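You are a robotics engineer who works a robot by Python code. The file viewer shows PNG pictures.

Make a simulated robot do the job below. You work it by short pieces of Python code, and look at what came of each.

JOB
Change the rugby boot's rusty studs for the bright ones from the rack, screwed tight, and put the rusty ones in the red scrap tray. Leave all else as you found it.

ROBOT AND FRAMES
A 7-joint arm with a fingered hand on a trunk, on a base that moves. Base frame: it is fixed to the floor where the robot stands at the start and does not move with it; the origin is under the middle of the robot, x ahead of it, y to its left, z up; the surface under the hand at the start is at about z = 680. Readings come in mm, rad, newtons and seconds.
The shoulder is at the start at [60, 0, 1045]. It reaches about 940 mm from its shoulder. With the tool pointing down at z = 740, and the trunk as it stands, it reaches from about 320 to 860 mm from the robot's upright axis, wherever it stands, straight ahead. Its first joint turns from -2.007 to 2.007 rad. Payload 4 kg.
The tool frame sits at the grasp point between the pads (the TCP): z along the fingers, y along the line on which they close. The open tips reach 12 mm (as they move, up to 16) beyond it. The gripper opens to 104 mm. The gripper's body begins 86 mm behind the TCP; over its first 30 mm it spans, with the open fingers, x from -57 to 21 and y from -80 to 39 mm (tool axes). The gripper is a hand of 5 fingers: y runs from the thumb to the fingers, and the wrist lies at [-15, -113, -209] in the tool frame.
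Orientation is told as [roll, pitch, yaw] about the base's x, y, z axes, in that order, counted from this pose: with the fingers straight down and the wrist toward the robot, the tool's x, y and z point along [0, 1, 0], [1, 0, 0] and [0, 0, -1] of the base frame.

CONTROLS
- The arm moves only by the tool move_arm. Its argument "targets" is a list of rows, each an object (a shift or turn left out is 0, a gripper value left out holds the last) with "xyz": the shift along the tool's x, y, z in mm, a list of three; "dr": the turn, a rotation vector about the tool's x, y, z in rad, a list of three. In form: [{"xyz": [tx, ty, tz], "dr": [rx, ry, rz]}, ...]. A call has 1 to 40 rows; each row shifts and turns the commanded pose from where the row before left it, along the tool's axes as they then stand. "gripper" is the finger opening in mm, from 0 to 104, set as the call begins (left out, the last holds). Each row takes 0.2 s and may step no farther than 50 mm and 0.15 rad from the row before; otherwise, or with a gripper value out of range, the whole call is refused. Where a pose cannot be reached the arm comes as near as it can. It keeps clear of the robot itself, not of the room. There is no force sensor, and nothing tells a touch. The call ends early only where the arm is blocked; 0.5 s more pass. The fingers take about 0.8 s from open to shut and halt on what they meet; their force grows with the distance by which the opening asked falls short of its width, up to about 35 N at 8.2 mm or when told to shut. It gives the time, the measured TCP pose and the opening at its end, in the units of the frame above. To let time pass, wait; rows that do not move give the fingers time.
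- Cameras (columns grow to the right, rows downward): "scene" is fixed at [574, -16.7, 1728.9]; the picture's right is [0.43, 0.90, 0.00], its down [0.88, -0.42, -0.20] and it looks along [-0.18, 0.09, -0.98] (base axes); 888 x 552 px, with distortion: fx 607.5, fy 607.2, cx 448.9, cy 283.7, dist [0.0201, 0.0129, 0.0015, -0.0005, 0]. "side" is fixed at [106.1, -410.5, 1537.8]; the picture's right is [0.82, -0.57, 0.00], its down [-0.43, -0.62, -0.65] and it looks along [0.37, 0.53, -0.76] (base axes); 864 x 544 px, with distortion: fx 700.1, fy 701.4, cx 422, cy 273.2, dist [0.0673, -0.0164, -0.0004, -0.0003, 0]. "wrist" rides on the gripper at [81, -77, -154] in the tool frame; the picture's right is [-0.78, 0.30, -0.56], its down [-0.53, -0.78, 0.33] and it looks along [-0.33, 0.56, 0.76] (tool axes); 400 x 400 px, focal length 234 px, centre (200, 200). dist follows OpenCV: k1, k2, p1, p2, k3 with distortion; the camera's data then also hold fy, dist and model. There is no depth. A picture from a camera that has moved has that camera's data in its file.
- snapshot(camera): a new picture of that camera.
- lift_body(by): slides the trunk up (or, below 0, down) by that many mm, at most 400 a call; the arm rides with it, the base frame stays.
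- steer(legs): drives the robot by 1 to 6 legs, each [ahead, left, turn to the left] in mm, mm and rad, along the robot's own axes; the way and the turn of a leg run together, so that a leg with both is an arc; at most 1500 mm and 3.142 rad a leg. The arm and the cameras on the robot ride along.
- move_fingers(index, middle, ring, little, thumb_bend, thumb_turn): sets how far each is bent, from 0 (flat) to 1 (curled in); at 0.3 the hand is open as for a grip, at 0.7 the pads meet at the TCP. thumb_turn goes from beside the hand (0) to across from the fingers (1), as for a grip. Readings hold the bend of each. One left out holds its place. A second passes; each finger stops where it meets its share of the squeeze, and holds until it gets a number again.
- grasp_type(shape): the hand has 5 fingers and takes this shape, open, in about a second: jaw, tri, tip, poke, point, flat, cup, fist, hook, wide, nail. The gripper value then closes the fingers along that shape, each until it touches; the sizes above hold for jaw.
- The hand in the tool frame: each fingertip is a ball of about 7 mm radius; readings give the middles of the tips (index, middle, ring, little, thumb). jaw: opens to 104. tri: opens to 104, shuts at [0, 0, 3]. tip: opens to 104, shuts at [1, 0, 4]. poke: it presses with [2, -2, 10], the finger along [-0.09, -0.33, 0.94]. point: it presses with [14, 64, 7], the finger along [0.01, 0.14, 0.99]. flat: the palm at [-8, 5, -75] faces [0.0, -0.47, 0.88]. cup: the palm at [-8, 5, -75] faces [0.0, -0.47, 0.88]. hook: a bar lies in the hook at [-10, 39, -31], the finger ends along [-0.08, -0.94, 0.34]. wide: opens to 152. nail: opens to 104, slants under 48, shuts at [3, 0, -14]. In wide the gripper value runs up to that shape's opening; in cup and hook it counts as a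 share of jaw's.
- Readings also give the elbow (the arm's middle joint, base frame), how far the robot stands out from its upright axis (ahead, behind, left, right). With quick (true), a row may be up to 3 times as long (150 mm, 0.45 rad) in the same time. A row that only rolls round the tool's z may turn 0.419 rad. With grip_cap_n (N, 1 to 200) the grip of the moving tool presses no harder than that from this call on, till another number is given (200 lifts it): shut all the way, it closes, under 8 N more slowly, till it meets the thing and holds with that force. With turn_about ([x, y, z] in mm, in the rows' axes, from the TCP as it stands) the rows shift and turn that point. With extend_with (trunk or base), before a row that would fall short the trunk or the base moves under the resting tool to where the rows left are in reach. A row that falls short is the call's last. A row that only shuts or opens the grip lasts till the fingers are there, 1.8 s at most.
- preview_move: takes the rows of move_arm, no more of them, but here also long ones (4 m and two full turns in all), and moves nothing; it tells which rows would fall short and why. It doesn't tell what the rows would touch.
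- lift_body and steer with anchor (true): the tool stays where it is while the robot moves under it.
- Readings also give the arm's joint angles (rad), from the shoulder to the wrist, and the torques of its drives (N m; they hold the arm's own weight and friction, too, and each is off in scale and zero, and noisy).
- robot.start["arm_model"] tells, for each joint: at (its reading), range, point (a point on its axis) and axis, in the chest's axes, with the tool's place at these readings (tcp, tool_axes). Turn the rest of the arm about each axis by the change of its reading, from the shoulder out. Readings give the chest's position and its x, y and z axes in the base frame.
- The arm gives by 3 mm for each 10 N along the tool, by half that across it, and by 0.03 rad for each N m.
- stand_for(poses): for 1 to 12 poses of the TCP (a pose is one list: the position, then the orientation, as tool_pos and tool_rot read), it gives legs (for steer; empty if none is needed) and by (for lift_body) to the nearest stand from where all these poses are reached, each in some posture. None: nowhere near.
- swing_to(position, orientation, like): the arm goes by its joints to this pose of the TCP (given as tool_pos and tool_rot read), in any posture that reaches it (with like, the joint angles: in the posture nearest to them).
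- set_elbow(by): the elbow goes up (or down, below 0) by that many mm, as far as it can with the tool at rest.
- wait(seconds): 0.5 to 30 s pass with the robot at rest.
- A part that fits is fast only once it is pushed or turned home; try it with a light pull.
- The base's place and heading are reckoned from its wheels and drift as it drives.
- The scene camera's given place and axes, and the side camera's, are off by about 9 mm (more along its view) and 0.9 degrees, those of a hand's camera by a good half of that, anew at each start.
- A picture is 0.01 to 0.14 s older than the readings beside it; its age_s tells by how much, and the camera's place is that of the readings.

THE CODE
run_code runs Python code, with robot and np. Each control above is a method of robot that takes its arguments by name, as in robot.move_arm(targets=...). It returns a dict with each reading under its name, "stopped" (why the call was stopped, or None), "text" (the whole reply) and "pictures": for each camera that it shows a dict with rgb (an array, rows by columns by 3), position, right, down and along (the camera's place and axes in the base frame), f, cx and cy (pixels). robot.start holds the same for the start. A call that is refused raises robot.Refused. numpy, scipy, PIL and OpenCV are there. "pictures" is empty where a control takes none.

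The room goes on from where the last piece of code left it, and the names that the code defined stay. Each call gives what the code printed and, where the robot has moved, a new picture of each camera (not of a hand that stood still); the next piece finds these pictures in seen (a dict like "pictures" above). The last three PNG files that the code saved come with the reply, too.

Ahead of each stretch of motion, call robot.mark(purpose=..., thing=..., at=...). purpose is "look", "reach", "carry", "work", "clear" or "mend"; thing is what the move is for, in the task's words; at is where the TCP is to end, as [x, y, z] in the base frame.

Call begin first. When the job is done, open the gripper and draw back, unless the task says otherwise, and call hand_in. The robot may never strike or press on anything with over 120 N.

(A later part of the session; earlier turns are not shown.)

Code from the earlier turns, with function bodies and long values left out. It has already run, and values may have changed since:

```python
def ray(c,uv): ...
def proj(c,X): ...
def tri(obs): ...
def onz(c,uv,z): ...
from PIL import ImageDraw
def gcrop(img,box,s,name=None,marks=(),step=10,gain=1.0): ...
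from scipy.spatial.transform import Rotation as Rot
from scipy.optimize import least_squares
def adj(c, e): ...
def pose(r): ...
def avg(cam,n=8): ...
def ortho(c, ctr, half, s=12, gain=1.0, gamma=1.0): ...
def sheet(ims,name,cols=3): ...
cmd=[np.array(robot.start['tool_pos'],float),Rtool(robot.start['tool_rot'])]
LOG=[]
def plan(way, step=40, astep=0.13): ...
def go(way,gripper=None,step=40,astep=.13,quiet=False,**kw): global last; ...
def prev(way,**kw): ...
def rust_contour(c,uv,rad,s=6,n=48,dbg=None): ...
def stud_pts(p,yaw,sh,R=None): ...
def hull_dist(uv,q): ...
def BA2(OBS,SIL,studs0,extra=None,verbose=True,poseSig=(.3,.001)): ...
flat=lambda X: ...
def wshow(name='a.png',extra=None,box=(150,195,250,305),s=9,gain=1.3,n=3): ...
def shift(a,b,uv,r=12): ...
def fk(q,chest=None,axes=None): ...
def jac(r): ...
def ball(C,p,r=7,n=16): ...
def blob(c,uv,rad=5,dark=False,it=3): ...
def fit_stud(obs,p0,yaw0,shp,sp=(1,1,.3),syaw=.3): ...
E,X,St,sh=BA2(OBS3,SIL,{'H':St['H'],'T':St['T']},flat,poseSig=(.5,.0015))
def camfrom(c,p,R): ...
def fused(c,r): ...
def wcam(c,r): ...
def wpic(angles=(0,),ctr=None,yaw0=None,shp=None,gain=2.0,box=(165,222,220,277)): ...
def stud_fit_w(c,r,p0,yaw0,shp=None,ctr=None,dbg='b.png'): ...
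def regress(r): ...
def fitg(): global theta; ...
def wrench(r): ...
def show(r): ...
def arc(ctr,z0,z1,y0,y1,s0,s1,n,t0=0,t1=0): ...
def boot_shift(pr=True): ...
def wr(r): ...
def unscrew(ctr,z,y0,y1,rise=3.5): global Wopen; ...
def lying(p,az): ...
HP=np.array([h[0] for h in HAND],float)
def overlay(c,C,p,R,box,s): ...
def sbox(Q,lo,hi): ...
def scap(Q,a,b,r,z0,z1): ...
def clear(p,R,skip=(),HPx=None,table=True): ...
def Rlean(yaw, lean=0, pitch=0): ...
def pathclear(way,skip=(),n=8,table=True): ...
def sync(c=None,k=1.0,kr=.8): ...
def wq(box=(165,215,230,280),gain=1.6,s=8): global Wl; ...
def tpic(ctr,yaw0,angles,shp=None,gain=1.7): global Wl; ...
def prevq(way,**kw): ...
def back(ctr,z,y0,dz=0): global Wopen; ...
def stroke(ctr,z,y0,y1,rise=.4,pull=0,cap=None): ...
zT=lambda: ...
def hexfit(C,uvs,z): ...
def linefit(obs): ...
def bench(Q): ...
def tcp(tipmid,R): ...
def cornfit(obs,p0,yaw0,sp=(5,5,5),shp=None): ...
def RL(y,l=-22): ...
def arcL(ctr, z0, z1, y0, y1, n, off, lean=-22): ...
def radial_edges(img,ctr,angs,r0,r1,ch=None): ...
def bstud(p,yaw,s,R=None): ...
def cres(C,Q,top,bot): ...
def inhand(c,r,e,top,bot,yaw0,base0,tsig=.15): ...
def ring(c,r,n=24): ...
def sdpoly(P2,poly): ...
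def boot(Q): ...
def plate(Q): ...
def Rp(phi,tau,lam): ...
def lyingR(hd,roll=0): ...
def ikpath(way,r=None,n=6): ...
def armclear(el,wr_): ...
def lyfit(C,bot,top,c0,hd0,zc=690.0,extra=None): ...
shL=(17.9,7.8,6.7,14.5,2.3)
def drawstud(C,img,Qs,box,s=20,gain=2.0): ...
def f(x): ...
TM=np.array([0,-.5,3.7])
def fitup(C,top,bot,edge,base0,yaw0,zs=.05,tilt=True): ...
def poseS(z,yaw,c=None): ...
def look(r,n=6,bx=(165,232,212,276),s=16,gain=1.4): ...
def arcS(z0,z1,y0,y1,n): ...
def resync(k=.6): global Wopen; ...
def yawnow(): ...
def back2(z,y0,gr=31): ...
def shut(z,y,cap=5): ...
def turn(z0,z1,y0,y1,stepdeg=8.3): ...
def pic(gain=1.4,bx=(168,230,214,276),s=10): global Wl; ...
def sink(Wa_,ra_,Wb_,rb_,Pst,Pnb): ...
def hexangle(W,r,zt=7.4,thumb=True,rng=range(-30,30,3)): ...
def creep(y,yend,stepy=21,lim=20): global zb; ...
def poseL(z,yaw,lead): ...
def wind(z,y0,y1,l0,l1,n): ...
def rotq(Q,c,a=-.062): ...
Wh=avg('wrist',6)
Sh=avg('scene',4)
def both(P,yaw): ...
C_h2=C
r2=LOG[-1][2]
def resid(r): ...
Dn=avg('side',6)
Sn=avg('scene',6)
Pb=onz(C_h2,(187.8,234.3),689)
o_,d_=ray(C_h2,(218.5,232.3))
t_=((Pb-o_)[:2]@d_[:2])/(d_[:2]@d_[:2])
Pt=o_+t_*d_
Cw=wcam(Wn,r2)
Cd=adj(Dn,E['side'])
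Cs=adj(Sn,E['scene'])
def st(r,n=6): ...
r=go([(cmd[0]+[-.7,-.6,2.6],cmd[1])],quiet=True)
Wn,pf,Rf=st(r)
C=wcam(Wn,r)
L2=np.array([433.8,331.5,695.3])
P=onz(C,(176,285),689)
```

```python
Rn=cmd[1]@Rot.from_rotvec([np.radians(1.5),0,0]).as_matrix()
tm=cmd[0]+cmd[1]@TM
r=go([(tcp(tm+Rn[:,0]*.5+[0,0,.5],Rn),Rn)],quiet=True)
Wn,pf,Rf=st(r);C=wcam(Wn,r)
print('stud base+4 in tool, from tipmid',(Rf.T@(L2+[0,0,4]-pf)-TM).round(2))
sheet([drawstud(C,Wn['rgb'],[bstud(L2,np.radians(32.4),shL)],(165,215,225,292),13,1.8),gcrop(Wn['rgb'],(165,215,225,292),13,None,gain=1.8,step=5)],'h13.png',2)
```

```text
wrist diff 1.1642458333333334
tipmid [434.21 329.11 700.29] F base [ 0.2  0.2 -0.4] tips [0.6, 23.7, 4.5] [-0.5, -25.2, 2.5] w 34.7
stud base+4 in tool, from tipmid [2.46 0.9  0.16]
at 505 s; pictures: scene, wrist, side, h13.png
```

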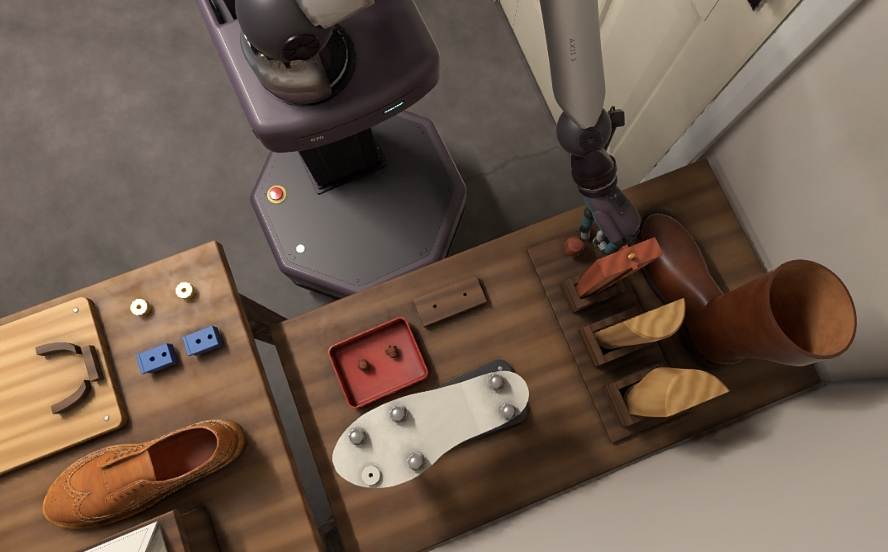

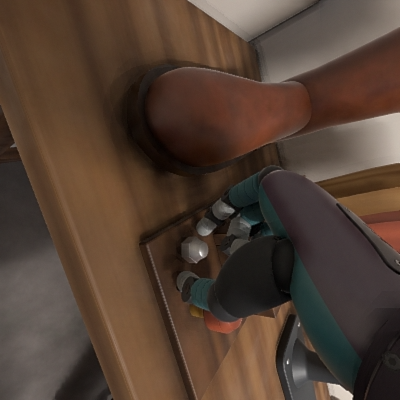

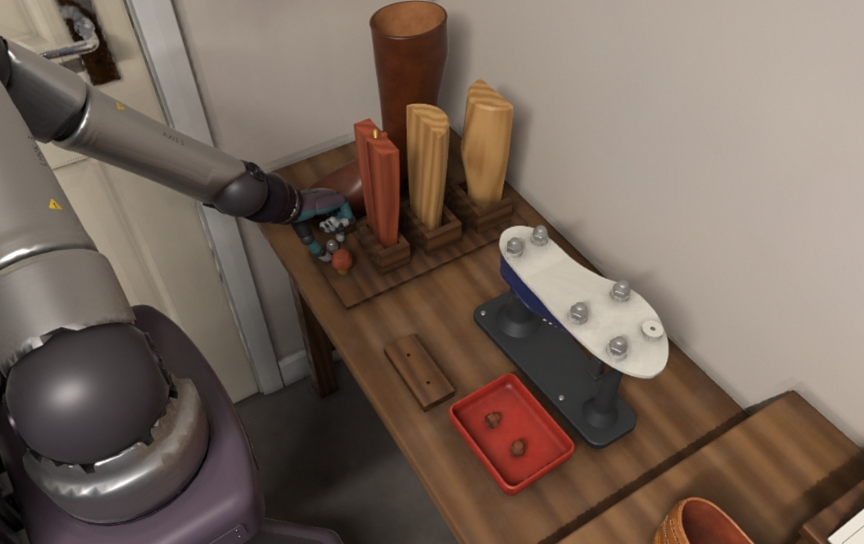

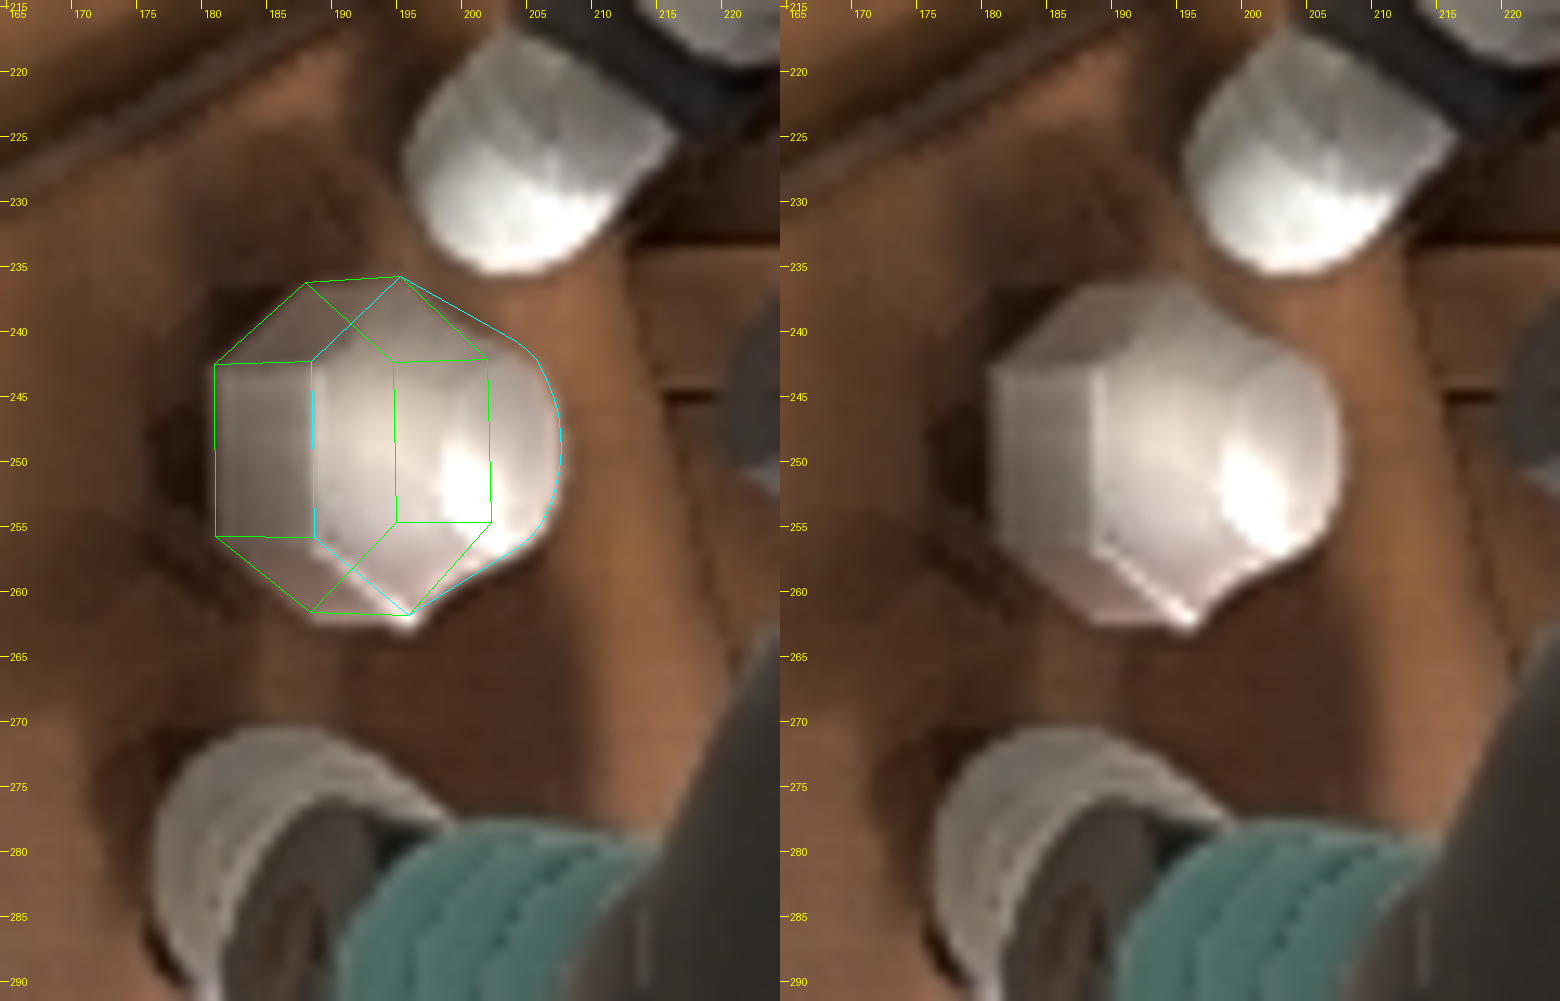

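```python
Dn=avg('side',10);Sn=avg('scene',10);Cd=adj(Dn,E['side']);Cs=adj(Sn,E['scene'])
tips=pf+np.array([[0.3,23.7,4.2],[-.3,-24.9,2.6]])@Rf.T
def over(C_,img,box,s,P,gain=2.0):
    im=drawstud(C_,img,[bstud(P,np.radians(32.4),shL)],box,s,gain);d=ImageDraw.Draw(im)
    for t in tips:
        uv=(proj(C_,ball(C_,t,7,24))-box[:2]+.5)*s
        for a,b in zip(uv,np.roll(uv,1,0)): d.line([*a,*b],fill='magenta')
    return im
Pn=np.array([434.1,331.0,695.3])
sheet([over(Cd,Dn['rgb'],(314,228,348,264),24,Pn),over(Cs,Sn['rgb'],(576,222,610,258),24,Pn),over(C,Wn['rgb'],(165,215,225,292),11,Pn),gcrop(Dn['rgb'],(314,228,348,264),24,None,gain=2,step=5)],'h14.png',2)
```

```text
side diff 0.8401018972403776
scene diff 0.7978896015580799
at 505 s; pictures: h14.png
```

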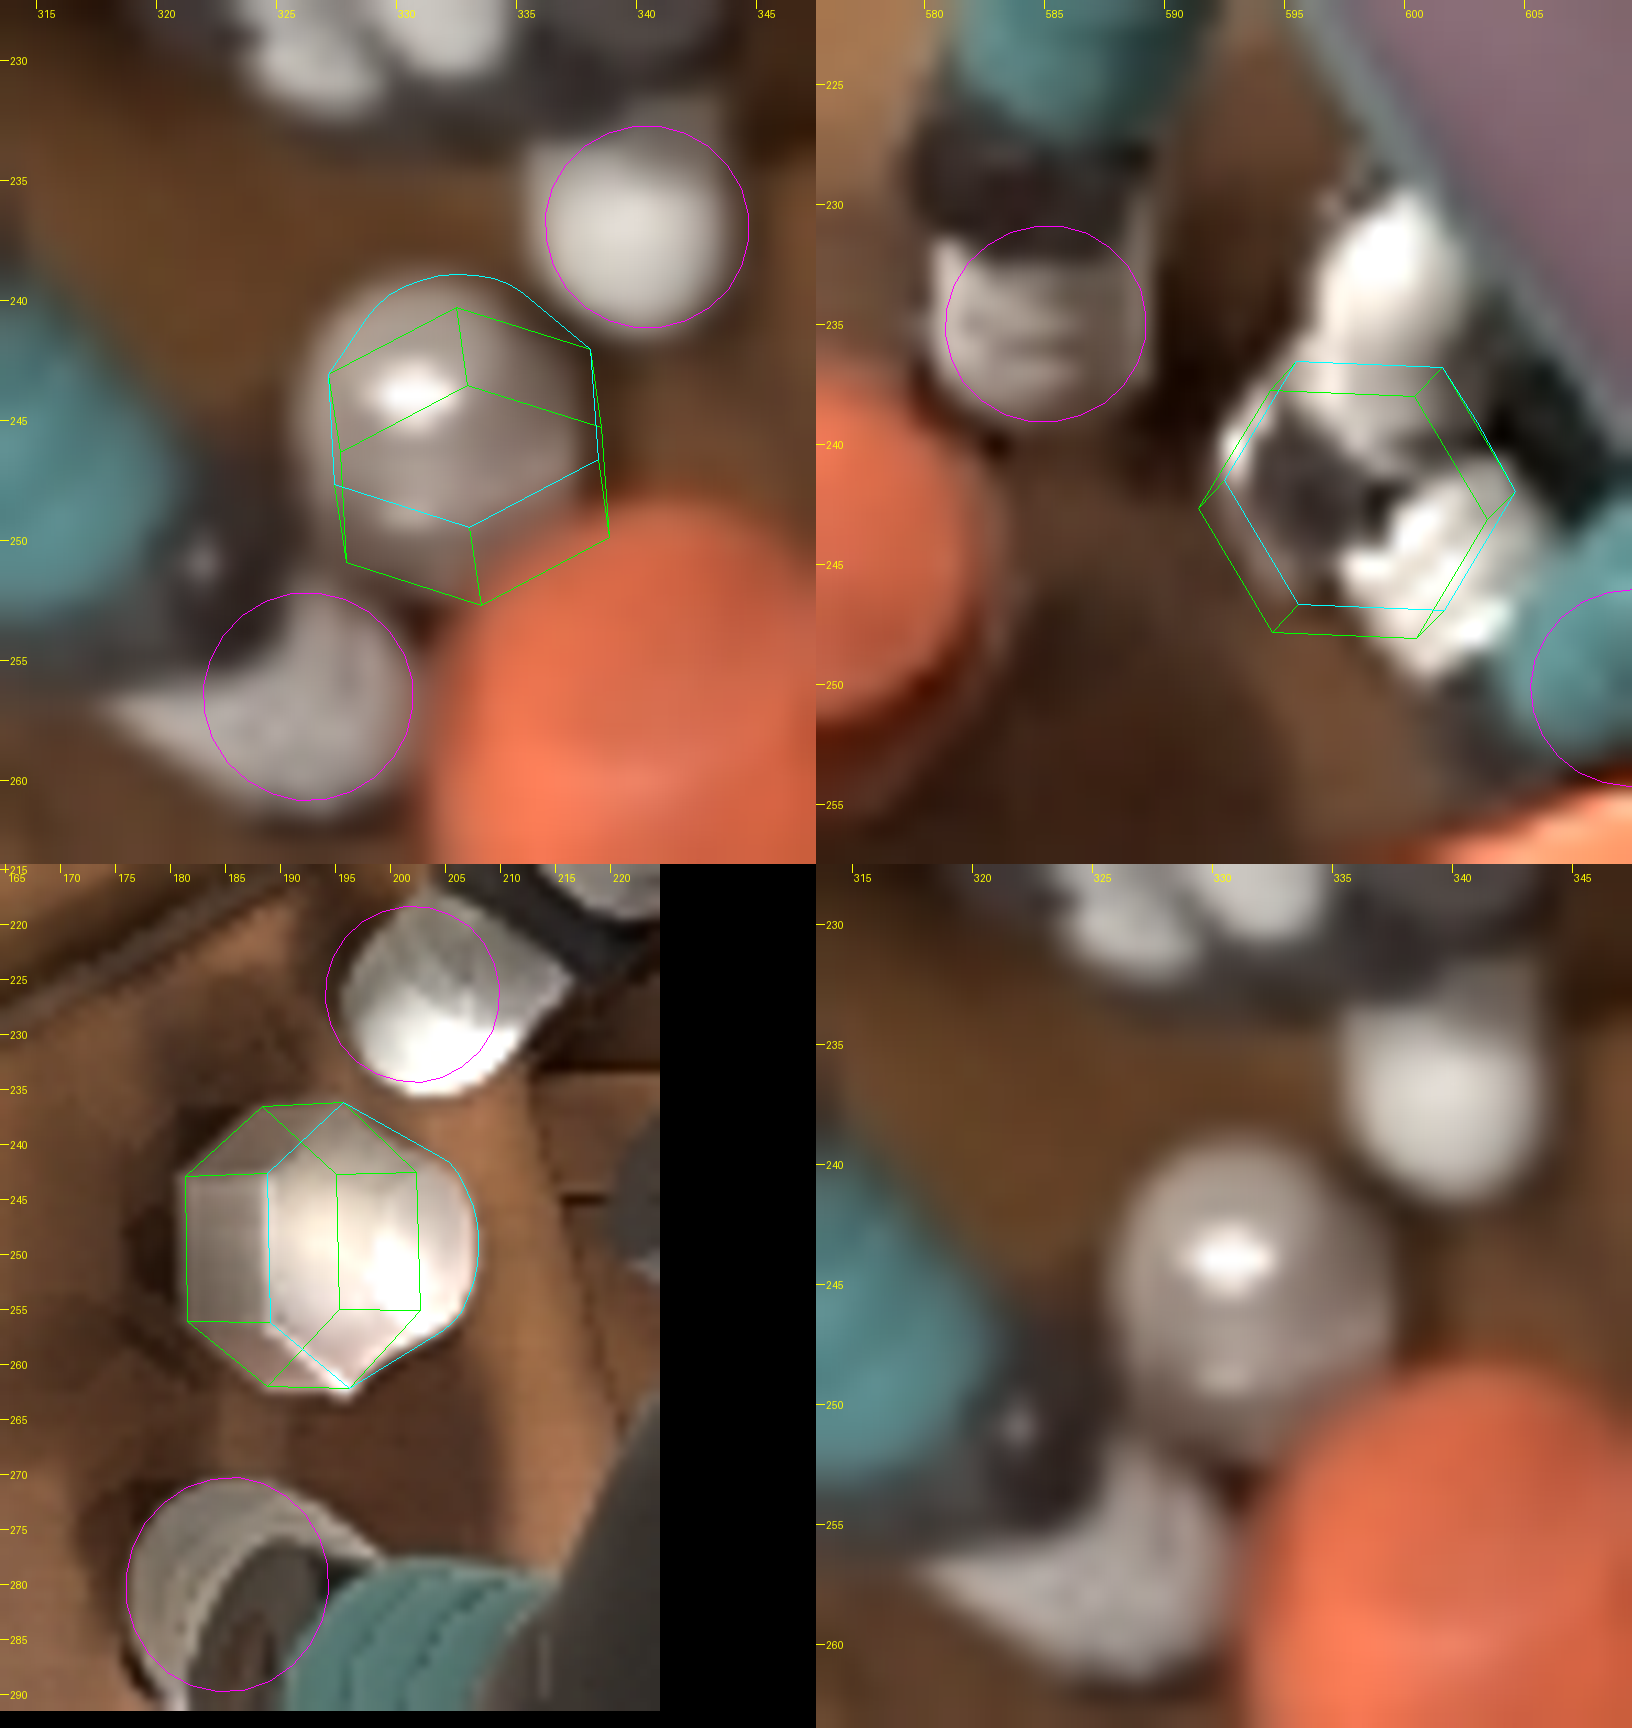

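```python
L2=np.array([432.45,332.05,696.7])
dlt=L2+[0,0,4.1]-(pf+Rf@TM);print(dlt)
r=go([(cmd[0]+dlt,cmd[1])],quiet=True)
Wn,pf,Rf=st(r);C=wcam(Wn,r)
print('stud base+4 in tool, from tipmid',(Rf.T@(L2+[0,0,4]-pf)-TM).round(2))
Dn=avg('side',8);Cd=adj(Dn,E['side'])
tips=pf+np.array([[0.3,23.7,4.2],[-.3,-24.9,2.6]])@Rf.T
sheet([over(Cd,Dn['rgb'],(314,228,348,264),24,L2),over(C,Wn['rgb'],(165,215,225,292),11,L2)],'h15.png',2)
```

```text
[-1.76  2.94  0.51]
wrist diff 1.38325625
tipmid [432.55 332.74 700.1 ] F base [-1.8 -0.2  1.4] tips [0.6, 23.7, 4.5] [-0.3, -24.6, 2.7] w 34.7
stud base+4 in tool, from tipmid [-0.71 -0.44 -0.39]
side diff 0.8402288432734205
at 506 s; pictures: scene, wrist, side, h15.png
```

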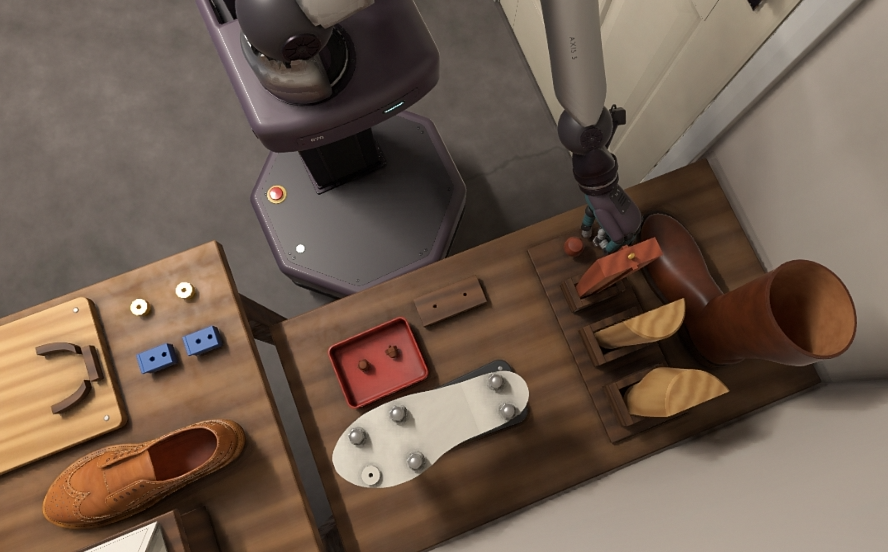

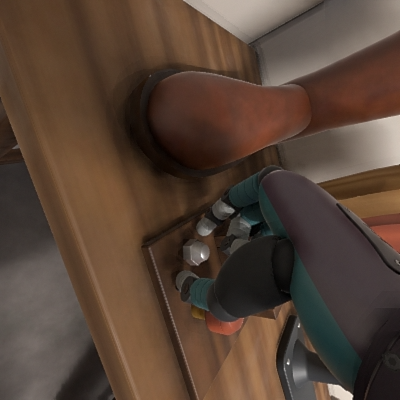

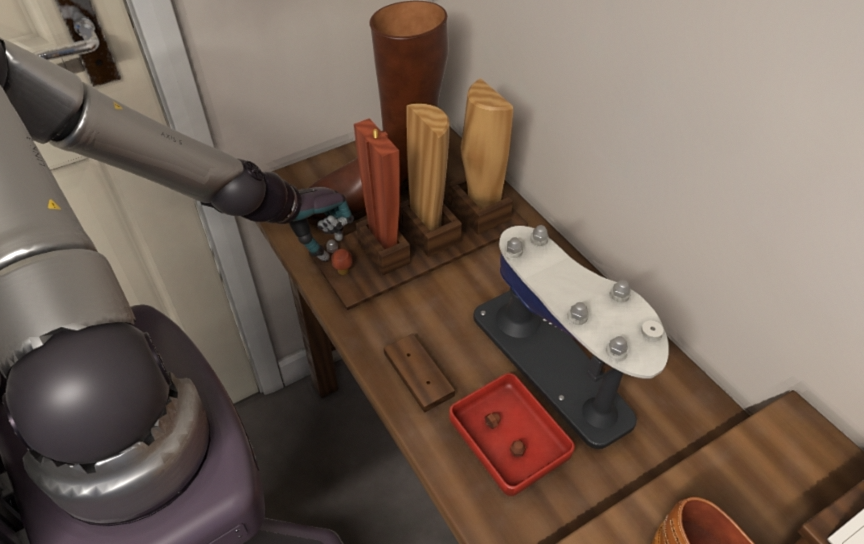

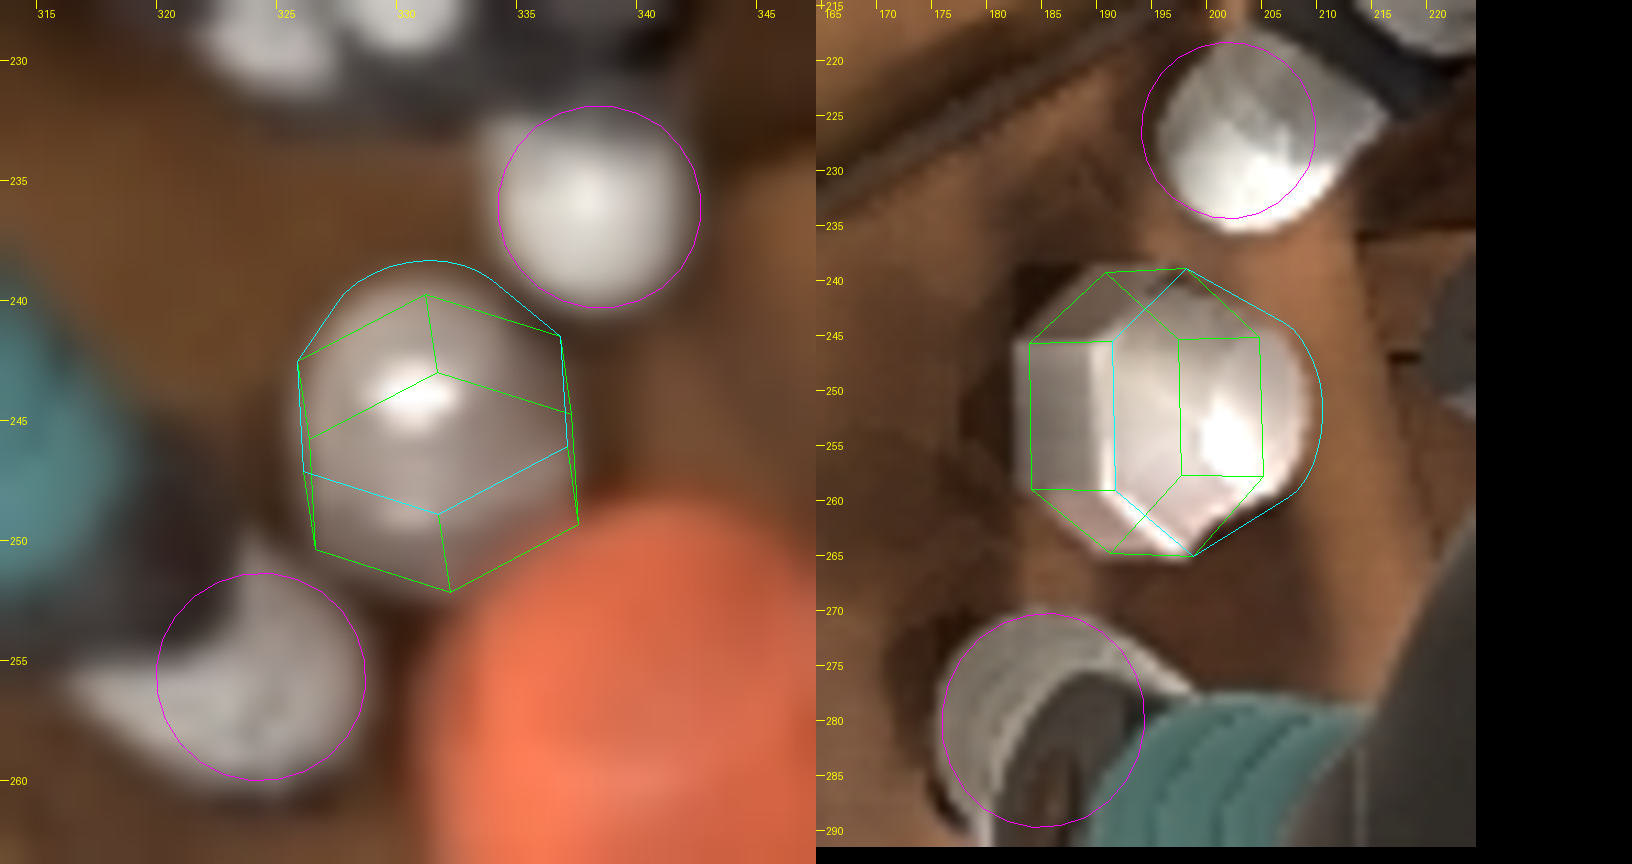

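```python
Wopen2=Wn
r=go([(cmd[0],cmd[1])],gripper=0,grip_cap_n=4,quiet=True)
Wc,pf,Rf=st(r);C=wcam(Wc,r)
ft=np.array(r['fingertips']);tips=pf+ft[[0,4]]@Rf.T;print(np.linalg.norm(ft[0]-ft[4]))
Dn=avg('side',8);Cd=adj(Dn,E['side'])
sheet([over(Cd,Dn['rgb'],(314,228,348,264),24,L2),gcrop(Wc['rgb'],(168,220,222,282),14,None,gain=1.8,step=5)],'h16.png',2)
```

```text
wrist diff 1.08003125
tipmid [432.45 332.69 699.99] F base [ 0.1  0.4 -0.9] tips [0.9, 14.7, 4.2] [0.5, -13.5, 2.7] w 16.7
28.242698171385822
side diff 0.8393849003721859
at 508 s; pictures: scene, wrist, side, h16.png
```

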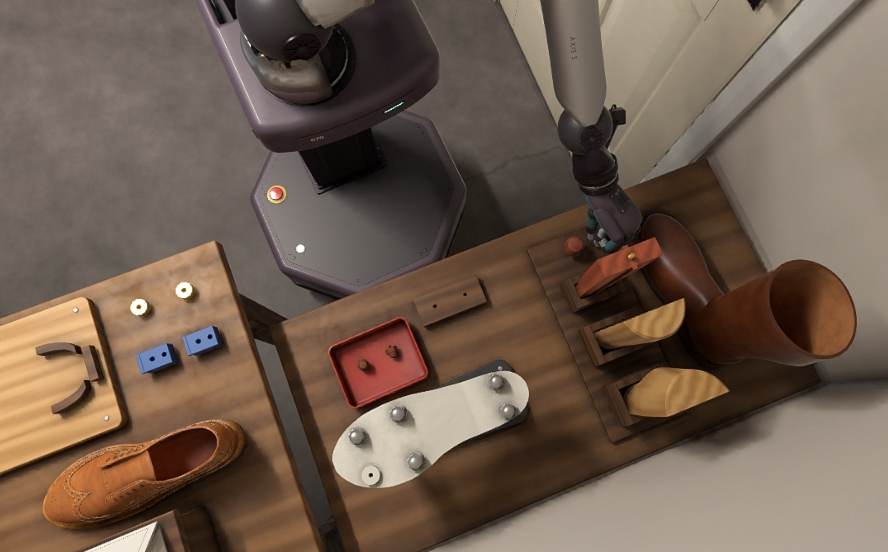

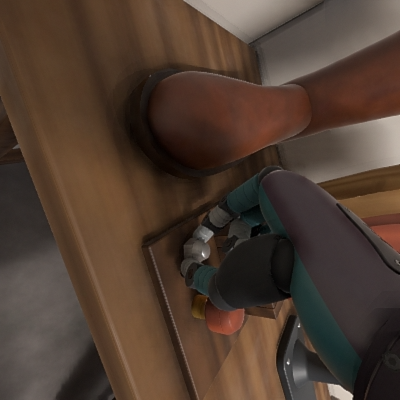

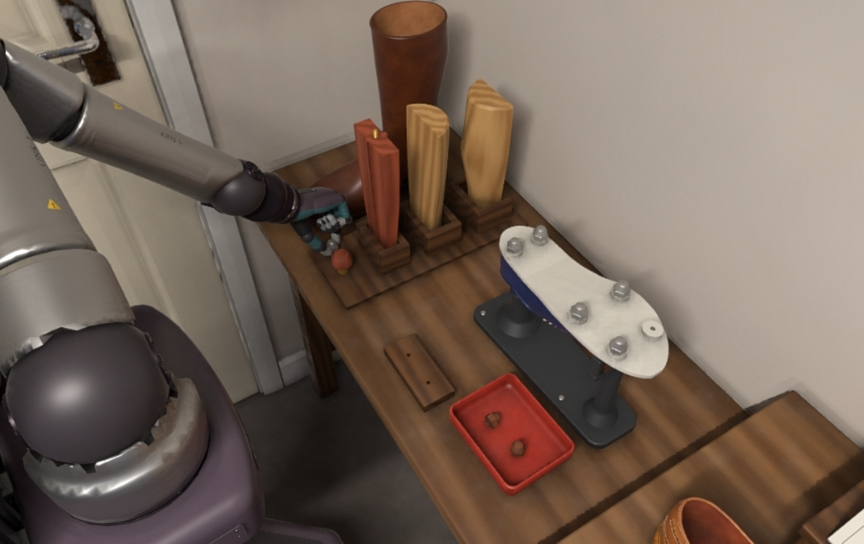

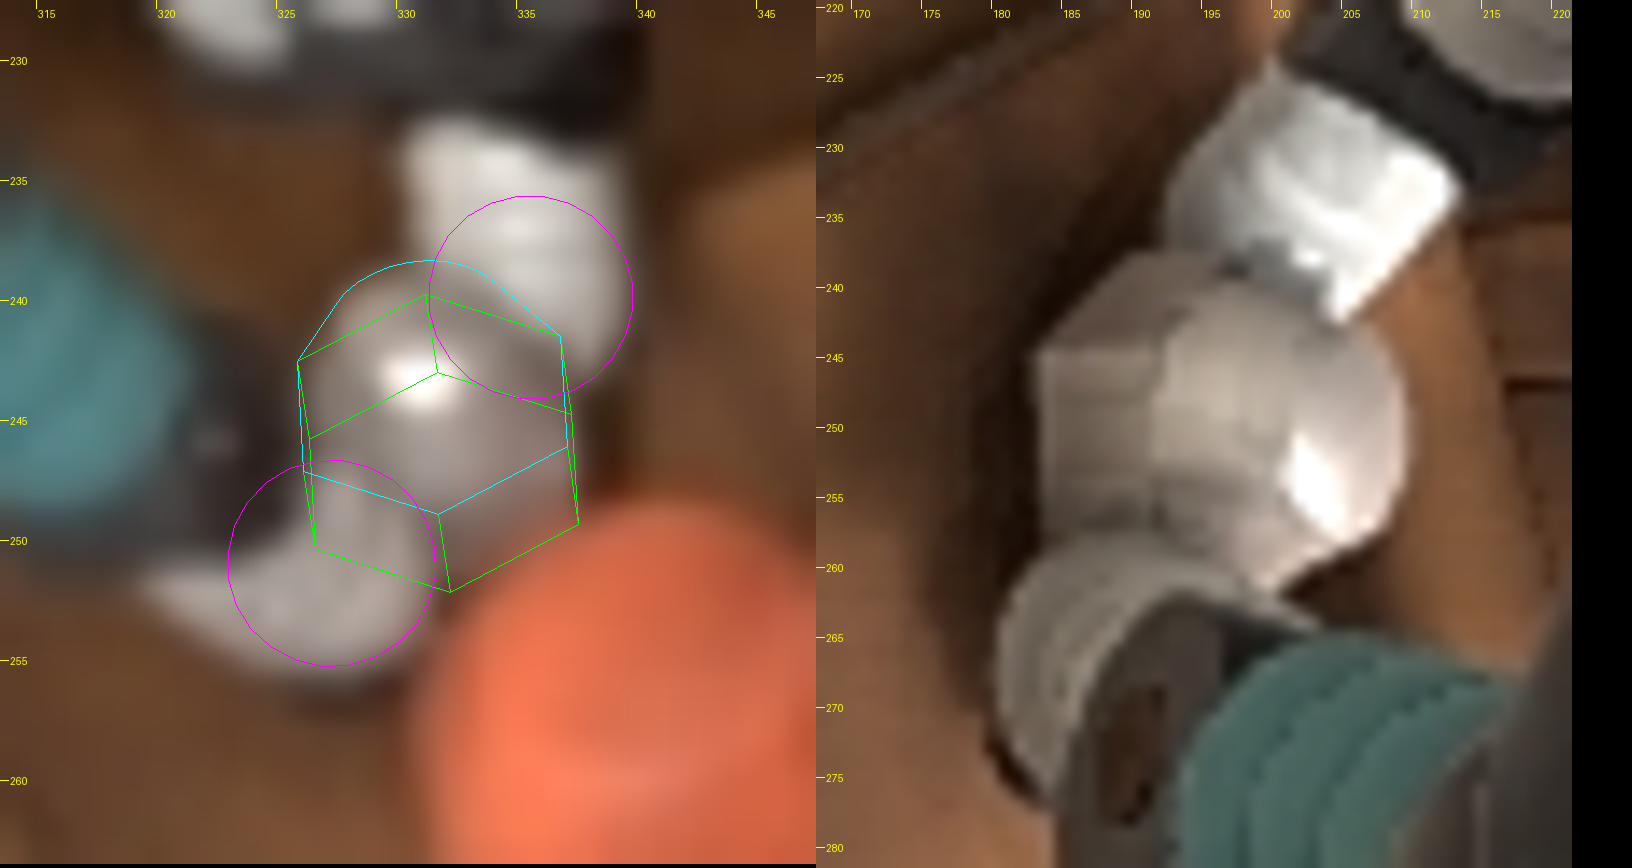

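```python
Sn=avg('scene',8);Cs=adj(Sn,E['scene'])
us=blob(Sn,(371,475),3,dark=True);ud=blob(Dn,(652,329),3,dark=True);print(us,ud)
print(tri([(Cs,us),(Cd,ud)]),onz(Cs,us,873.3),onz(Cd,ud,873.3))
Rg=Rf.copy();offL=Rf.T@(np.array([432.45,332.05,696.7])-pf);axL=Rf.T@[0,0,1.];print(offL,axL)
print(Rot.from_matrix(Rp(32,-.5,-20).T@Rf).as_rotvec()*1000,Rot.from_matrix(Rp(32,-.5,-20).T@cmd[1]).as_rotvec()*1000)
ctr=np.array([608.7,-149.])
offL=np.array([1.3,-.2,7.4]);TL=-.5;LN=-20
def poseT(z,yaw,c=None):
    c=ctr if c is None else c
    R=Rp(yaw,TL,LN);return (np.array([c[0],c[1],z])-R@offL,R)
for yaw in (75,60,45,30,0,-30,-50,-60,-70,-75,-80):
    p,R=poseT(876.5,yaw);print(yaw,clear(p,R,skip=('boot',)))
```

```text
scene diff 0.7988219197458328
[370.35 474.69] [652.34 328.18]
(array([ 607.78, -149.15,  872.83]), [0.2, 0.2]) [ 607.64 -148.92  873.3 ] [ 607.56 -149.47  873.3 ]
[ 0.62 -0.88  6.97] [-0.35  0.02 -0.94]
[-5.16 -4.04  6.63] [1.58 0.12 8.95]
75 [('studs', (9.1, 1)), ('bar', (14.2, 0)), ('post2', (61.3, 0))]
60 [('studs', (8.4, 2)), ('bar', (13.3, 0)), ('post2', (60.3, 22))]
45 [('studs', (10.6, 2)), ('bar', (13.3, 0)), ('post2', (59.2, 22))]
30 [('studs', (6.9, 23)), ('bar', (13.3, 0)), ('post2', (58.4, 22))]
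0 [('studs', (4.3, 23)), ('bar', (13.3, 0)), ('post2', (57.9, 22))]
-30 [('bar', (14.3, 0)), ('studs', (14.9, 23)), ('post2', (57.9, 22))]
-50 [('bar', (16.5, 0)), ('studs', (19.3, 23)), ('post2', (58.0, 22))]
-60 [('studs', (15.3, 23)), ('bar', (17.6, 0)), ('post2', (58.2, 22))]
-70 [('studs', (12.4, 23)), ('bar', (18.8, 0)), ('wall', (37.2, 27))]
-75 [('studs', (11.5, 23)), ('bar', (18.4, 22)), ('wall', (26.0, 27))]
-80 [('studs', (11.0, 23)), ('wall', (15.6, 27)), ('bar', (17.4, 22))]
at 508 s; pictures: none, as the robot has not moved
```

```python
ctr=np.array([607.7,-149.2]);ZB=873.3
offL=np.array([1.2,-.1,7.0])
R0=cmd[1].copy();p0=cmd[0].copy()
lift=[(p0+[0,0,16],R0,8),(p0+[-4,1,36],R0,12)]
carry=[(p0+[-22,-4,75],R0,30),(np.array([392,280,830.]),Rp(33,TL,LN)),(np.array([420,160,900.]),Rp(36,TL,LN)),(np.array([510,-20,935.]),Rp(42,TL,LN)),(np.array([590,-128,928.]),Rp(48,TL,LN),35),poseT(ZB+19,50)+(14,)]
stroke=[poseT(ZB+4,50),poseT(ZB+3.5,20),poseT(ZB+3.5,-10),poseT(ZB+3.5,-40),poseT(ZB+3.5,-70)]
pathclear(lift+carry,skip=('board',))
for q,el,w in ikpath(lift+carry+stroke): print(q.round(2),el.round(),w.round(),armclear(el,w))
prevq(lift+carry+stroke,step=150,astep=.6) if False else None
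rows,_,_=plan([w[:2] for w in lift+carry+stroke],200,.6);print(len(rows),robot.preview_move(targets=rows)['text'].split('\n')[0][:400])
robot.mark(purpose='carry',thing='second bright stud to the toe socket',at=poseT(ZB+4,50)[0].round().tolist())
r=go(lift,quiet=True)
Wl2,pf,Rf=st(r)
sheet([gcrop(Wc['rgb'],(168,220,222,282),14,None,gain=1.8,step=5),gcrop(Wl2['rgb'],(168,220,222,282),14,None,gain=1.8,step=5)],'h17.png',2)
```

```text
seg [431. 335. 722.] (np.float64(0.12), ('tallfoot', (7.5, 2)))
  seg [427. 336. 742.] (np.float64(0.12), ('tallfoot', (8.1, 2)))
  seg [409. 331. 781.] (np.float64(0.12), ('red', (18.5, 7)))
  seg [392. 280. 830.] (np.float64(0.12), ('red', (36.8, 7)))
  seg [420. 160. 900.] (np.float64(0.62), ('red', (47.5, 7)))
  seg [510. -20. 935.] (np.float64(1.0), ('studs', (59.5, 22)))
  seg [ 590. -128.  928.] (np.float64(0.88), ('studs', (29.7, 22)))
  seg [ 604. -149.  898.] (np.float64(1.0), ('studs', (16.6, 1)))
[-1.52  1.14 -0.74  1.85 -0.04 -0.08  0.66] [  75.  320. 1189.] [303. 324. 922.] [(140.8, 'red'), (180.1, 'knob')]
[-1.54  1.09 -0.75  1.87 -0.06 -0.05  0.65] [  70.  311. 1207.] [299. 325. 942.] [(145.0, 'red'), (193.8, 'sidewall')]
[-1.61  0.97 -0.8   1.95 -0.08  0.    0.63] [  49.  290. 1242.] [281. 320. 981.] [(167.5, 'red'), (195.8, 'sidewall')]
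[-1.88  1.04 -1.08  2.3  -0.27 -0.52  0.34] [ -31.  289. 1221.] [231. 228. 998.] [(215.3, 'red'), (239.7, 'sidewall')]
[-1.64  0.73 -1.36  2.49 -0.72 -0.79  0.18] [  43.  234. 1304.] [ 262.   99. 1068.] [(248.6, 'red'), (318.3, 'sidewall')]
[-0.74  0.73 -1.3   2.19 -1.27 -1.3   0.06] [ 232.  158. 1306.] [ 359.  -97. 1103.] [(239.8, 'studs'), (249.2, 'boot')]
[-0.25  0.94 -1.13  1.74 -1.33 -1.53  0.09] [ 333.   71. 1251.] [ 448. -220. 1096.] [(193.3, 'shoe'), (197.4, 'studs')]
[-0.15  1.03 -1.07  1.65 -1.3  -1.56  0.05] [ 356.   46. 1224.] [ 466. -246. 1066.] [(155.6, 'shoe'), (174.7, 'studs')]
[-0.14  1.06 -1.05  1.65 -1.28 -1.55  0.02] [ 361.   44. 1216.] [ 466. -246. 1051.] [(141.4, 'shoe'), (162.6, 'studs')]
[-0.39  0.97 -1.08  1.89 -1.01 -1.11  0.24] [ 328.  111. 1240.] [ 437. -162. 1051.] [(153.6, 'studs'), (167.2, 'boot')]
[-0.63  0.96 -1.1   1.92 -0.81 -0.55  0.55] [ 293.  170. 1243.] [ 453.  -75. 1051.] [(142.9, 'studs'), (157.8, 'boot')]
[-0.59  0.88 -0.84  1.74 -0.79  0.19  0.82] [ 285.  151. 1267.] [ 511.   -7. 1051.] [(136.9, 'studs'), (161.6, 'boot')]
[-0.45  0.97 -0.67  1.4  -0.53  0.81  0.86] [ 320.  128. 1240.] [ 595.   22. 1051.] [(133.9, 'wall'), (138.1, 'studs')]
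15 every row is in reach
wrist diff 0.8842708333333333
tipmid [429.64 333.42 736.75] F base [-1.3 -0.2  1.6] tips [0.9, 14.7, 4.2] [0.5, -13.5, 2.7] w 14.8
at 509 s; pictures: scene, wrist, side, h17.png
```

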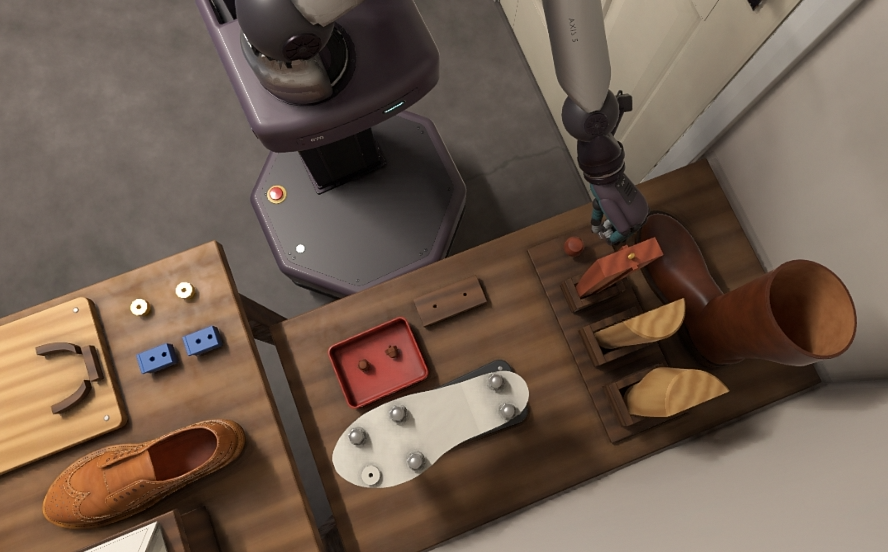

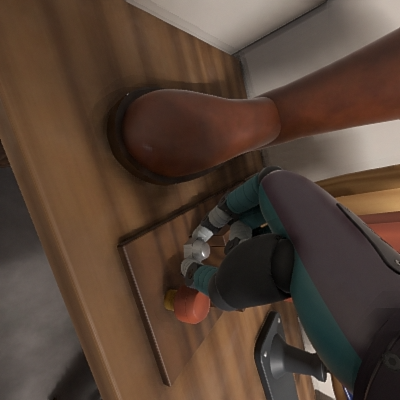

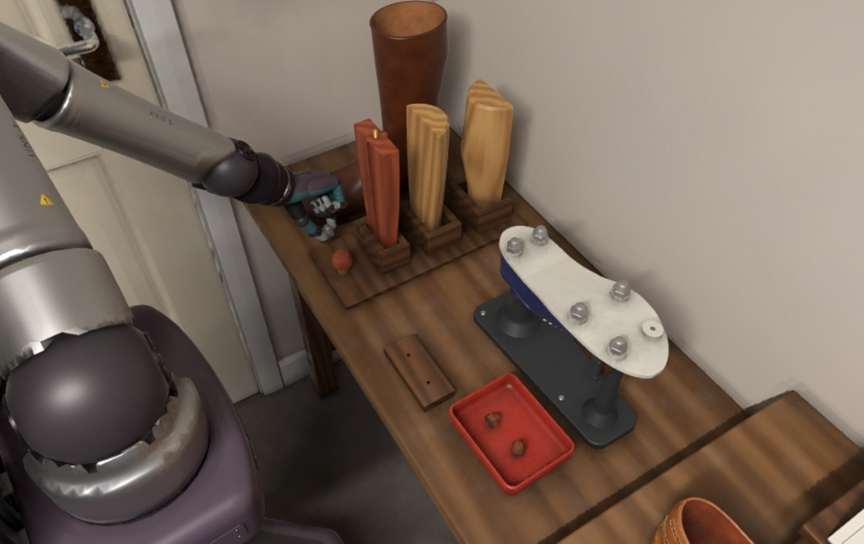

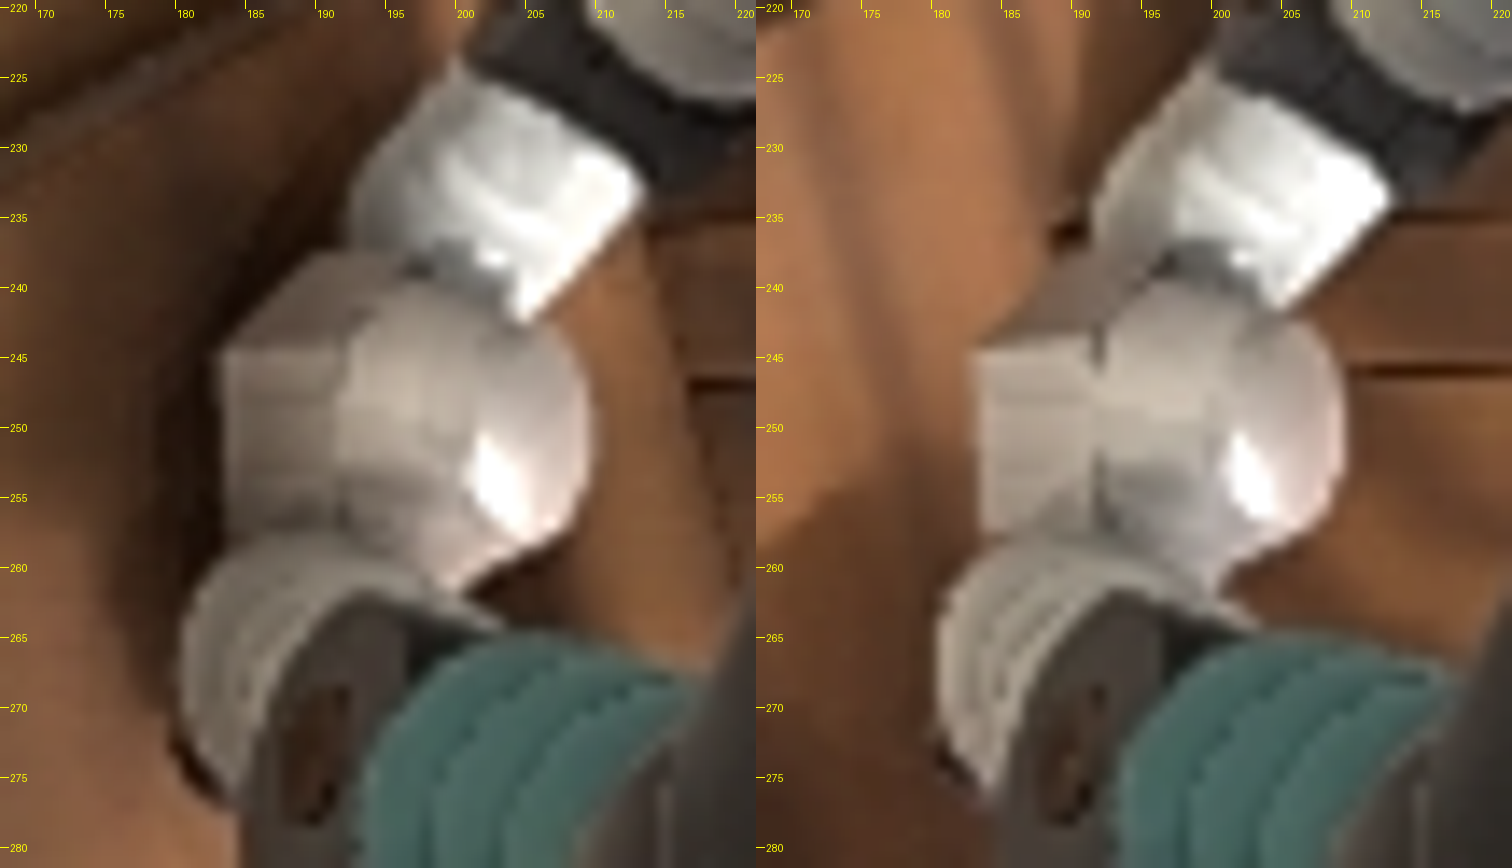

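```python
Rs=[fused(Wopen2,LOG[-3][2])[1],fused(Wc,LOG[-2][2])[1],fused(Wl2,LOG[-1][2])[1]]
ax=np.mean([R_.T@[0,0,1.] for R_ in Rs],0);print(ax,[ (R_.T@[0,0,1.]).round(3) for R_ in Rs],Rp(0,-.5,-20).T@[0,0,1.],Rp(0,-1,-20).T@[0,0,1.])
s=least_squares(lambda x:Rp(0,*x).T@[0,0,1.]-ax,[-.5,-20]);print(s.x)
TL,LN=[float(round(v,1)) for v in s.x];offL=np.array([1.3,-.2,7.6])
carry=[(p0+[-20,-6,78],R0,30),(np.array([400,278,835.]),Rp(33,TL,LN)),(np.array([435,160,900.]),Rp(36,TL,LN)),(np.array([520,-20,932.]),Rp(42,TL,LN)),(np.array([592,-130,926.]),Rp(48,TL,LN),35),poseT(ZB+19,50)+(14,)]
pathclear(carry,skip=('board',))
r=go(carry)
Wv,pf,Rf=st(r,8);C=wcam(Wv,r);print('base by pose',pf+Rf@offL,'axis',Rf@ax*100)
Dv=avg('side',8);Sv=avg('scene',8)
sheet([gcrop(Wv['rgb'],(150,215,222,282),14,None,gain=1.2,step=5),gcrop(Dv['rgb'],(625,295,685,355),15,None,gain=1.1,step=5)],'h18.png',2)
```

```text
[-0.49 -0.05 -0.87] [array([-0.49, -0.05, -0.87]), array([-0.49, -0.05, -0.87]), array([-0.49, -0.05, -0.87])] [-0.64  0.02 -0.77] [-0.64  0.03 -0.77]
[ 3.72 -9.66]
  seg [411. 329. 784.] (np.float64(0.12), ('red', (18.2, 7)))
  seg [400. 278. 835.] (np.float64(0.12), ('red', (32.7, 7)))
  seg [435. 160. 900.] (np.float64(0.5), ('red', (25.8, 7)))
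  seg [520. -20. 932.] (np.float64(0.12), ('red', (52.7, 2)))
  seg [ 592. -130.  926.] (np.float64(0.62), ('studs', (27.7, 0)))
  seg [ 605. -148.  900.] (np.float64(1.0), ('studs', (15.0, 1)))
t 514.3 pos [608.0, -150.4, 897.5] yaw 80.4 w 14.4 stop None
  meas-cmd(tool) [ 0.6  -2.27  3.36] [-226.4 -279.   542.1] tips [-0.4, 15.0, 4.1] [1.0, -13.2, 3.2]
   F(tool) [0.7 0.3 0. ]  Tz(up) 0.13 res [ 0.4  0.4  0.2 -0.5 -0.  -0.   0. ] q [-0.072, 0.904, -0.878, 1.543, -1.611, -1.356, 0.258]
wrist diff 9.102697916666667
tipmid [ 610.9  -151.13  894.52] F base [-0.6  0.2 -0.5] tips [-0.4, 15.0, 4.1] [1.0, -13.2, 3.2] w 14.4
base by pose [ 612.3  -151.31  890.65] axis [-15.54   8.99  98.37]
side diff 0.8345808085965868
scene diff 0.797555027853941
at 514 s; pictures: scene, wrist, side
```

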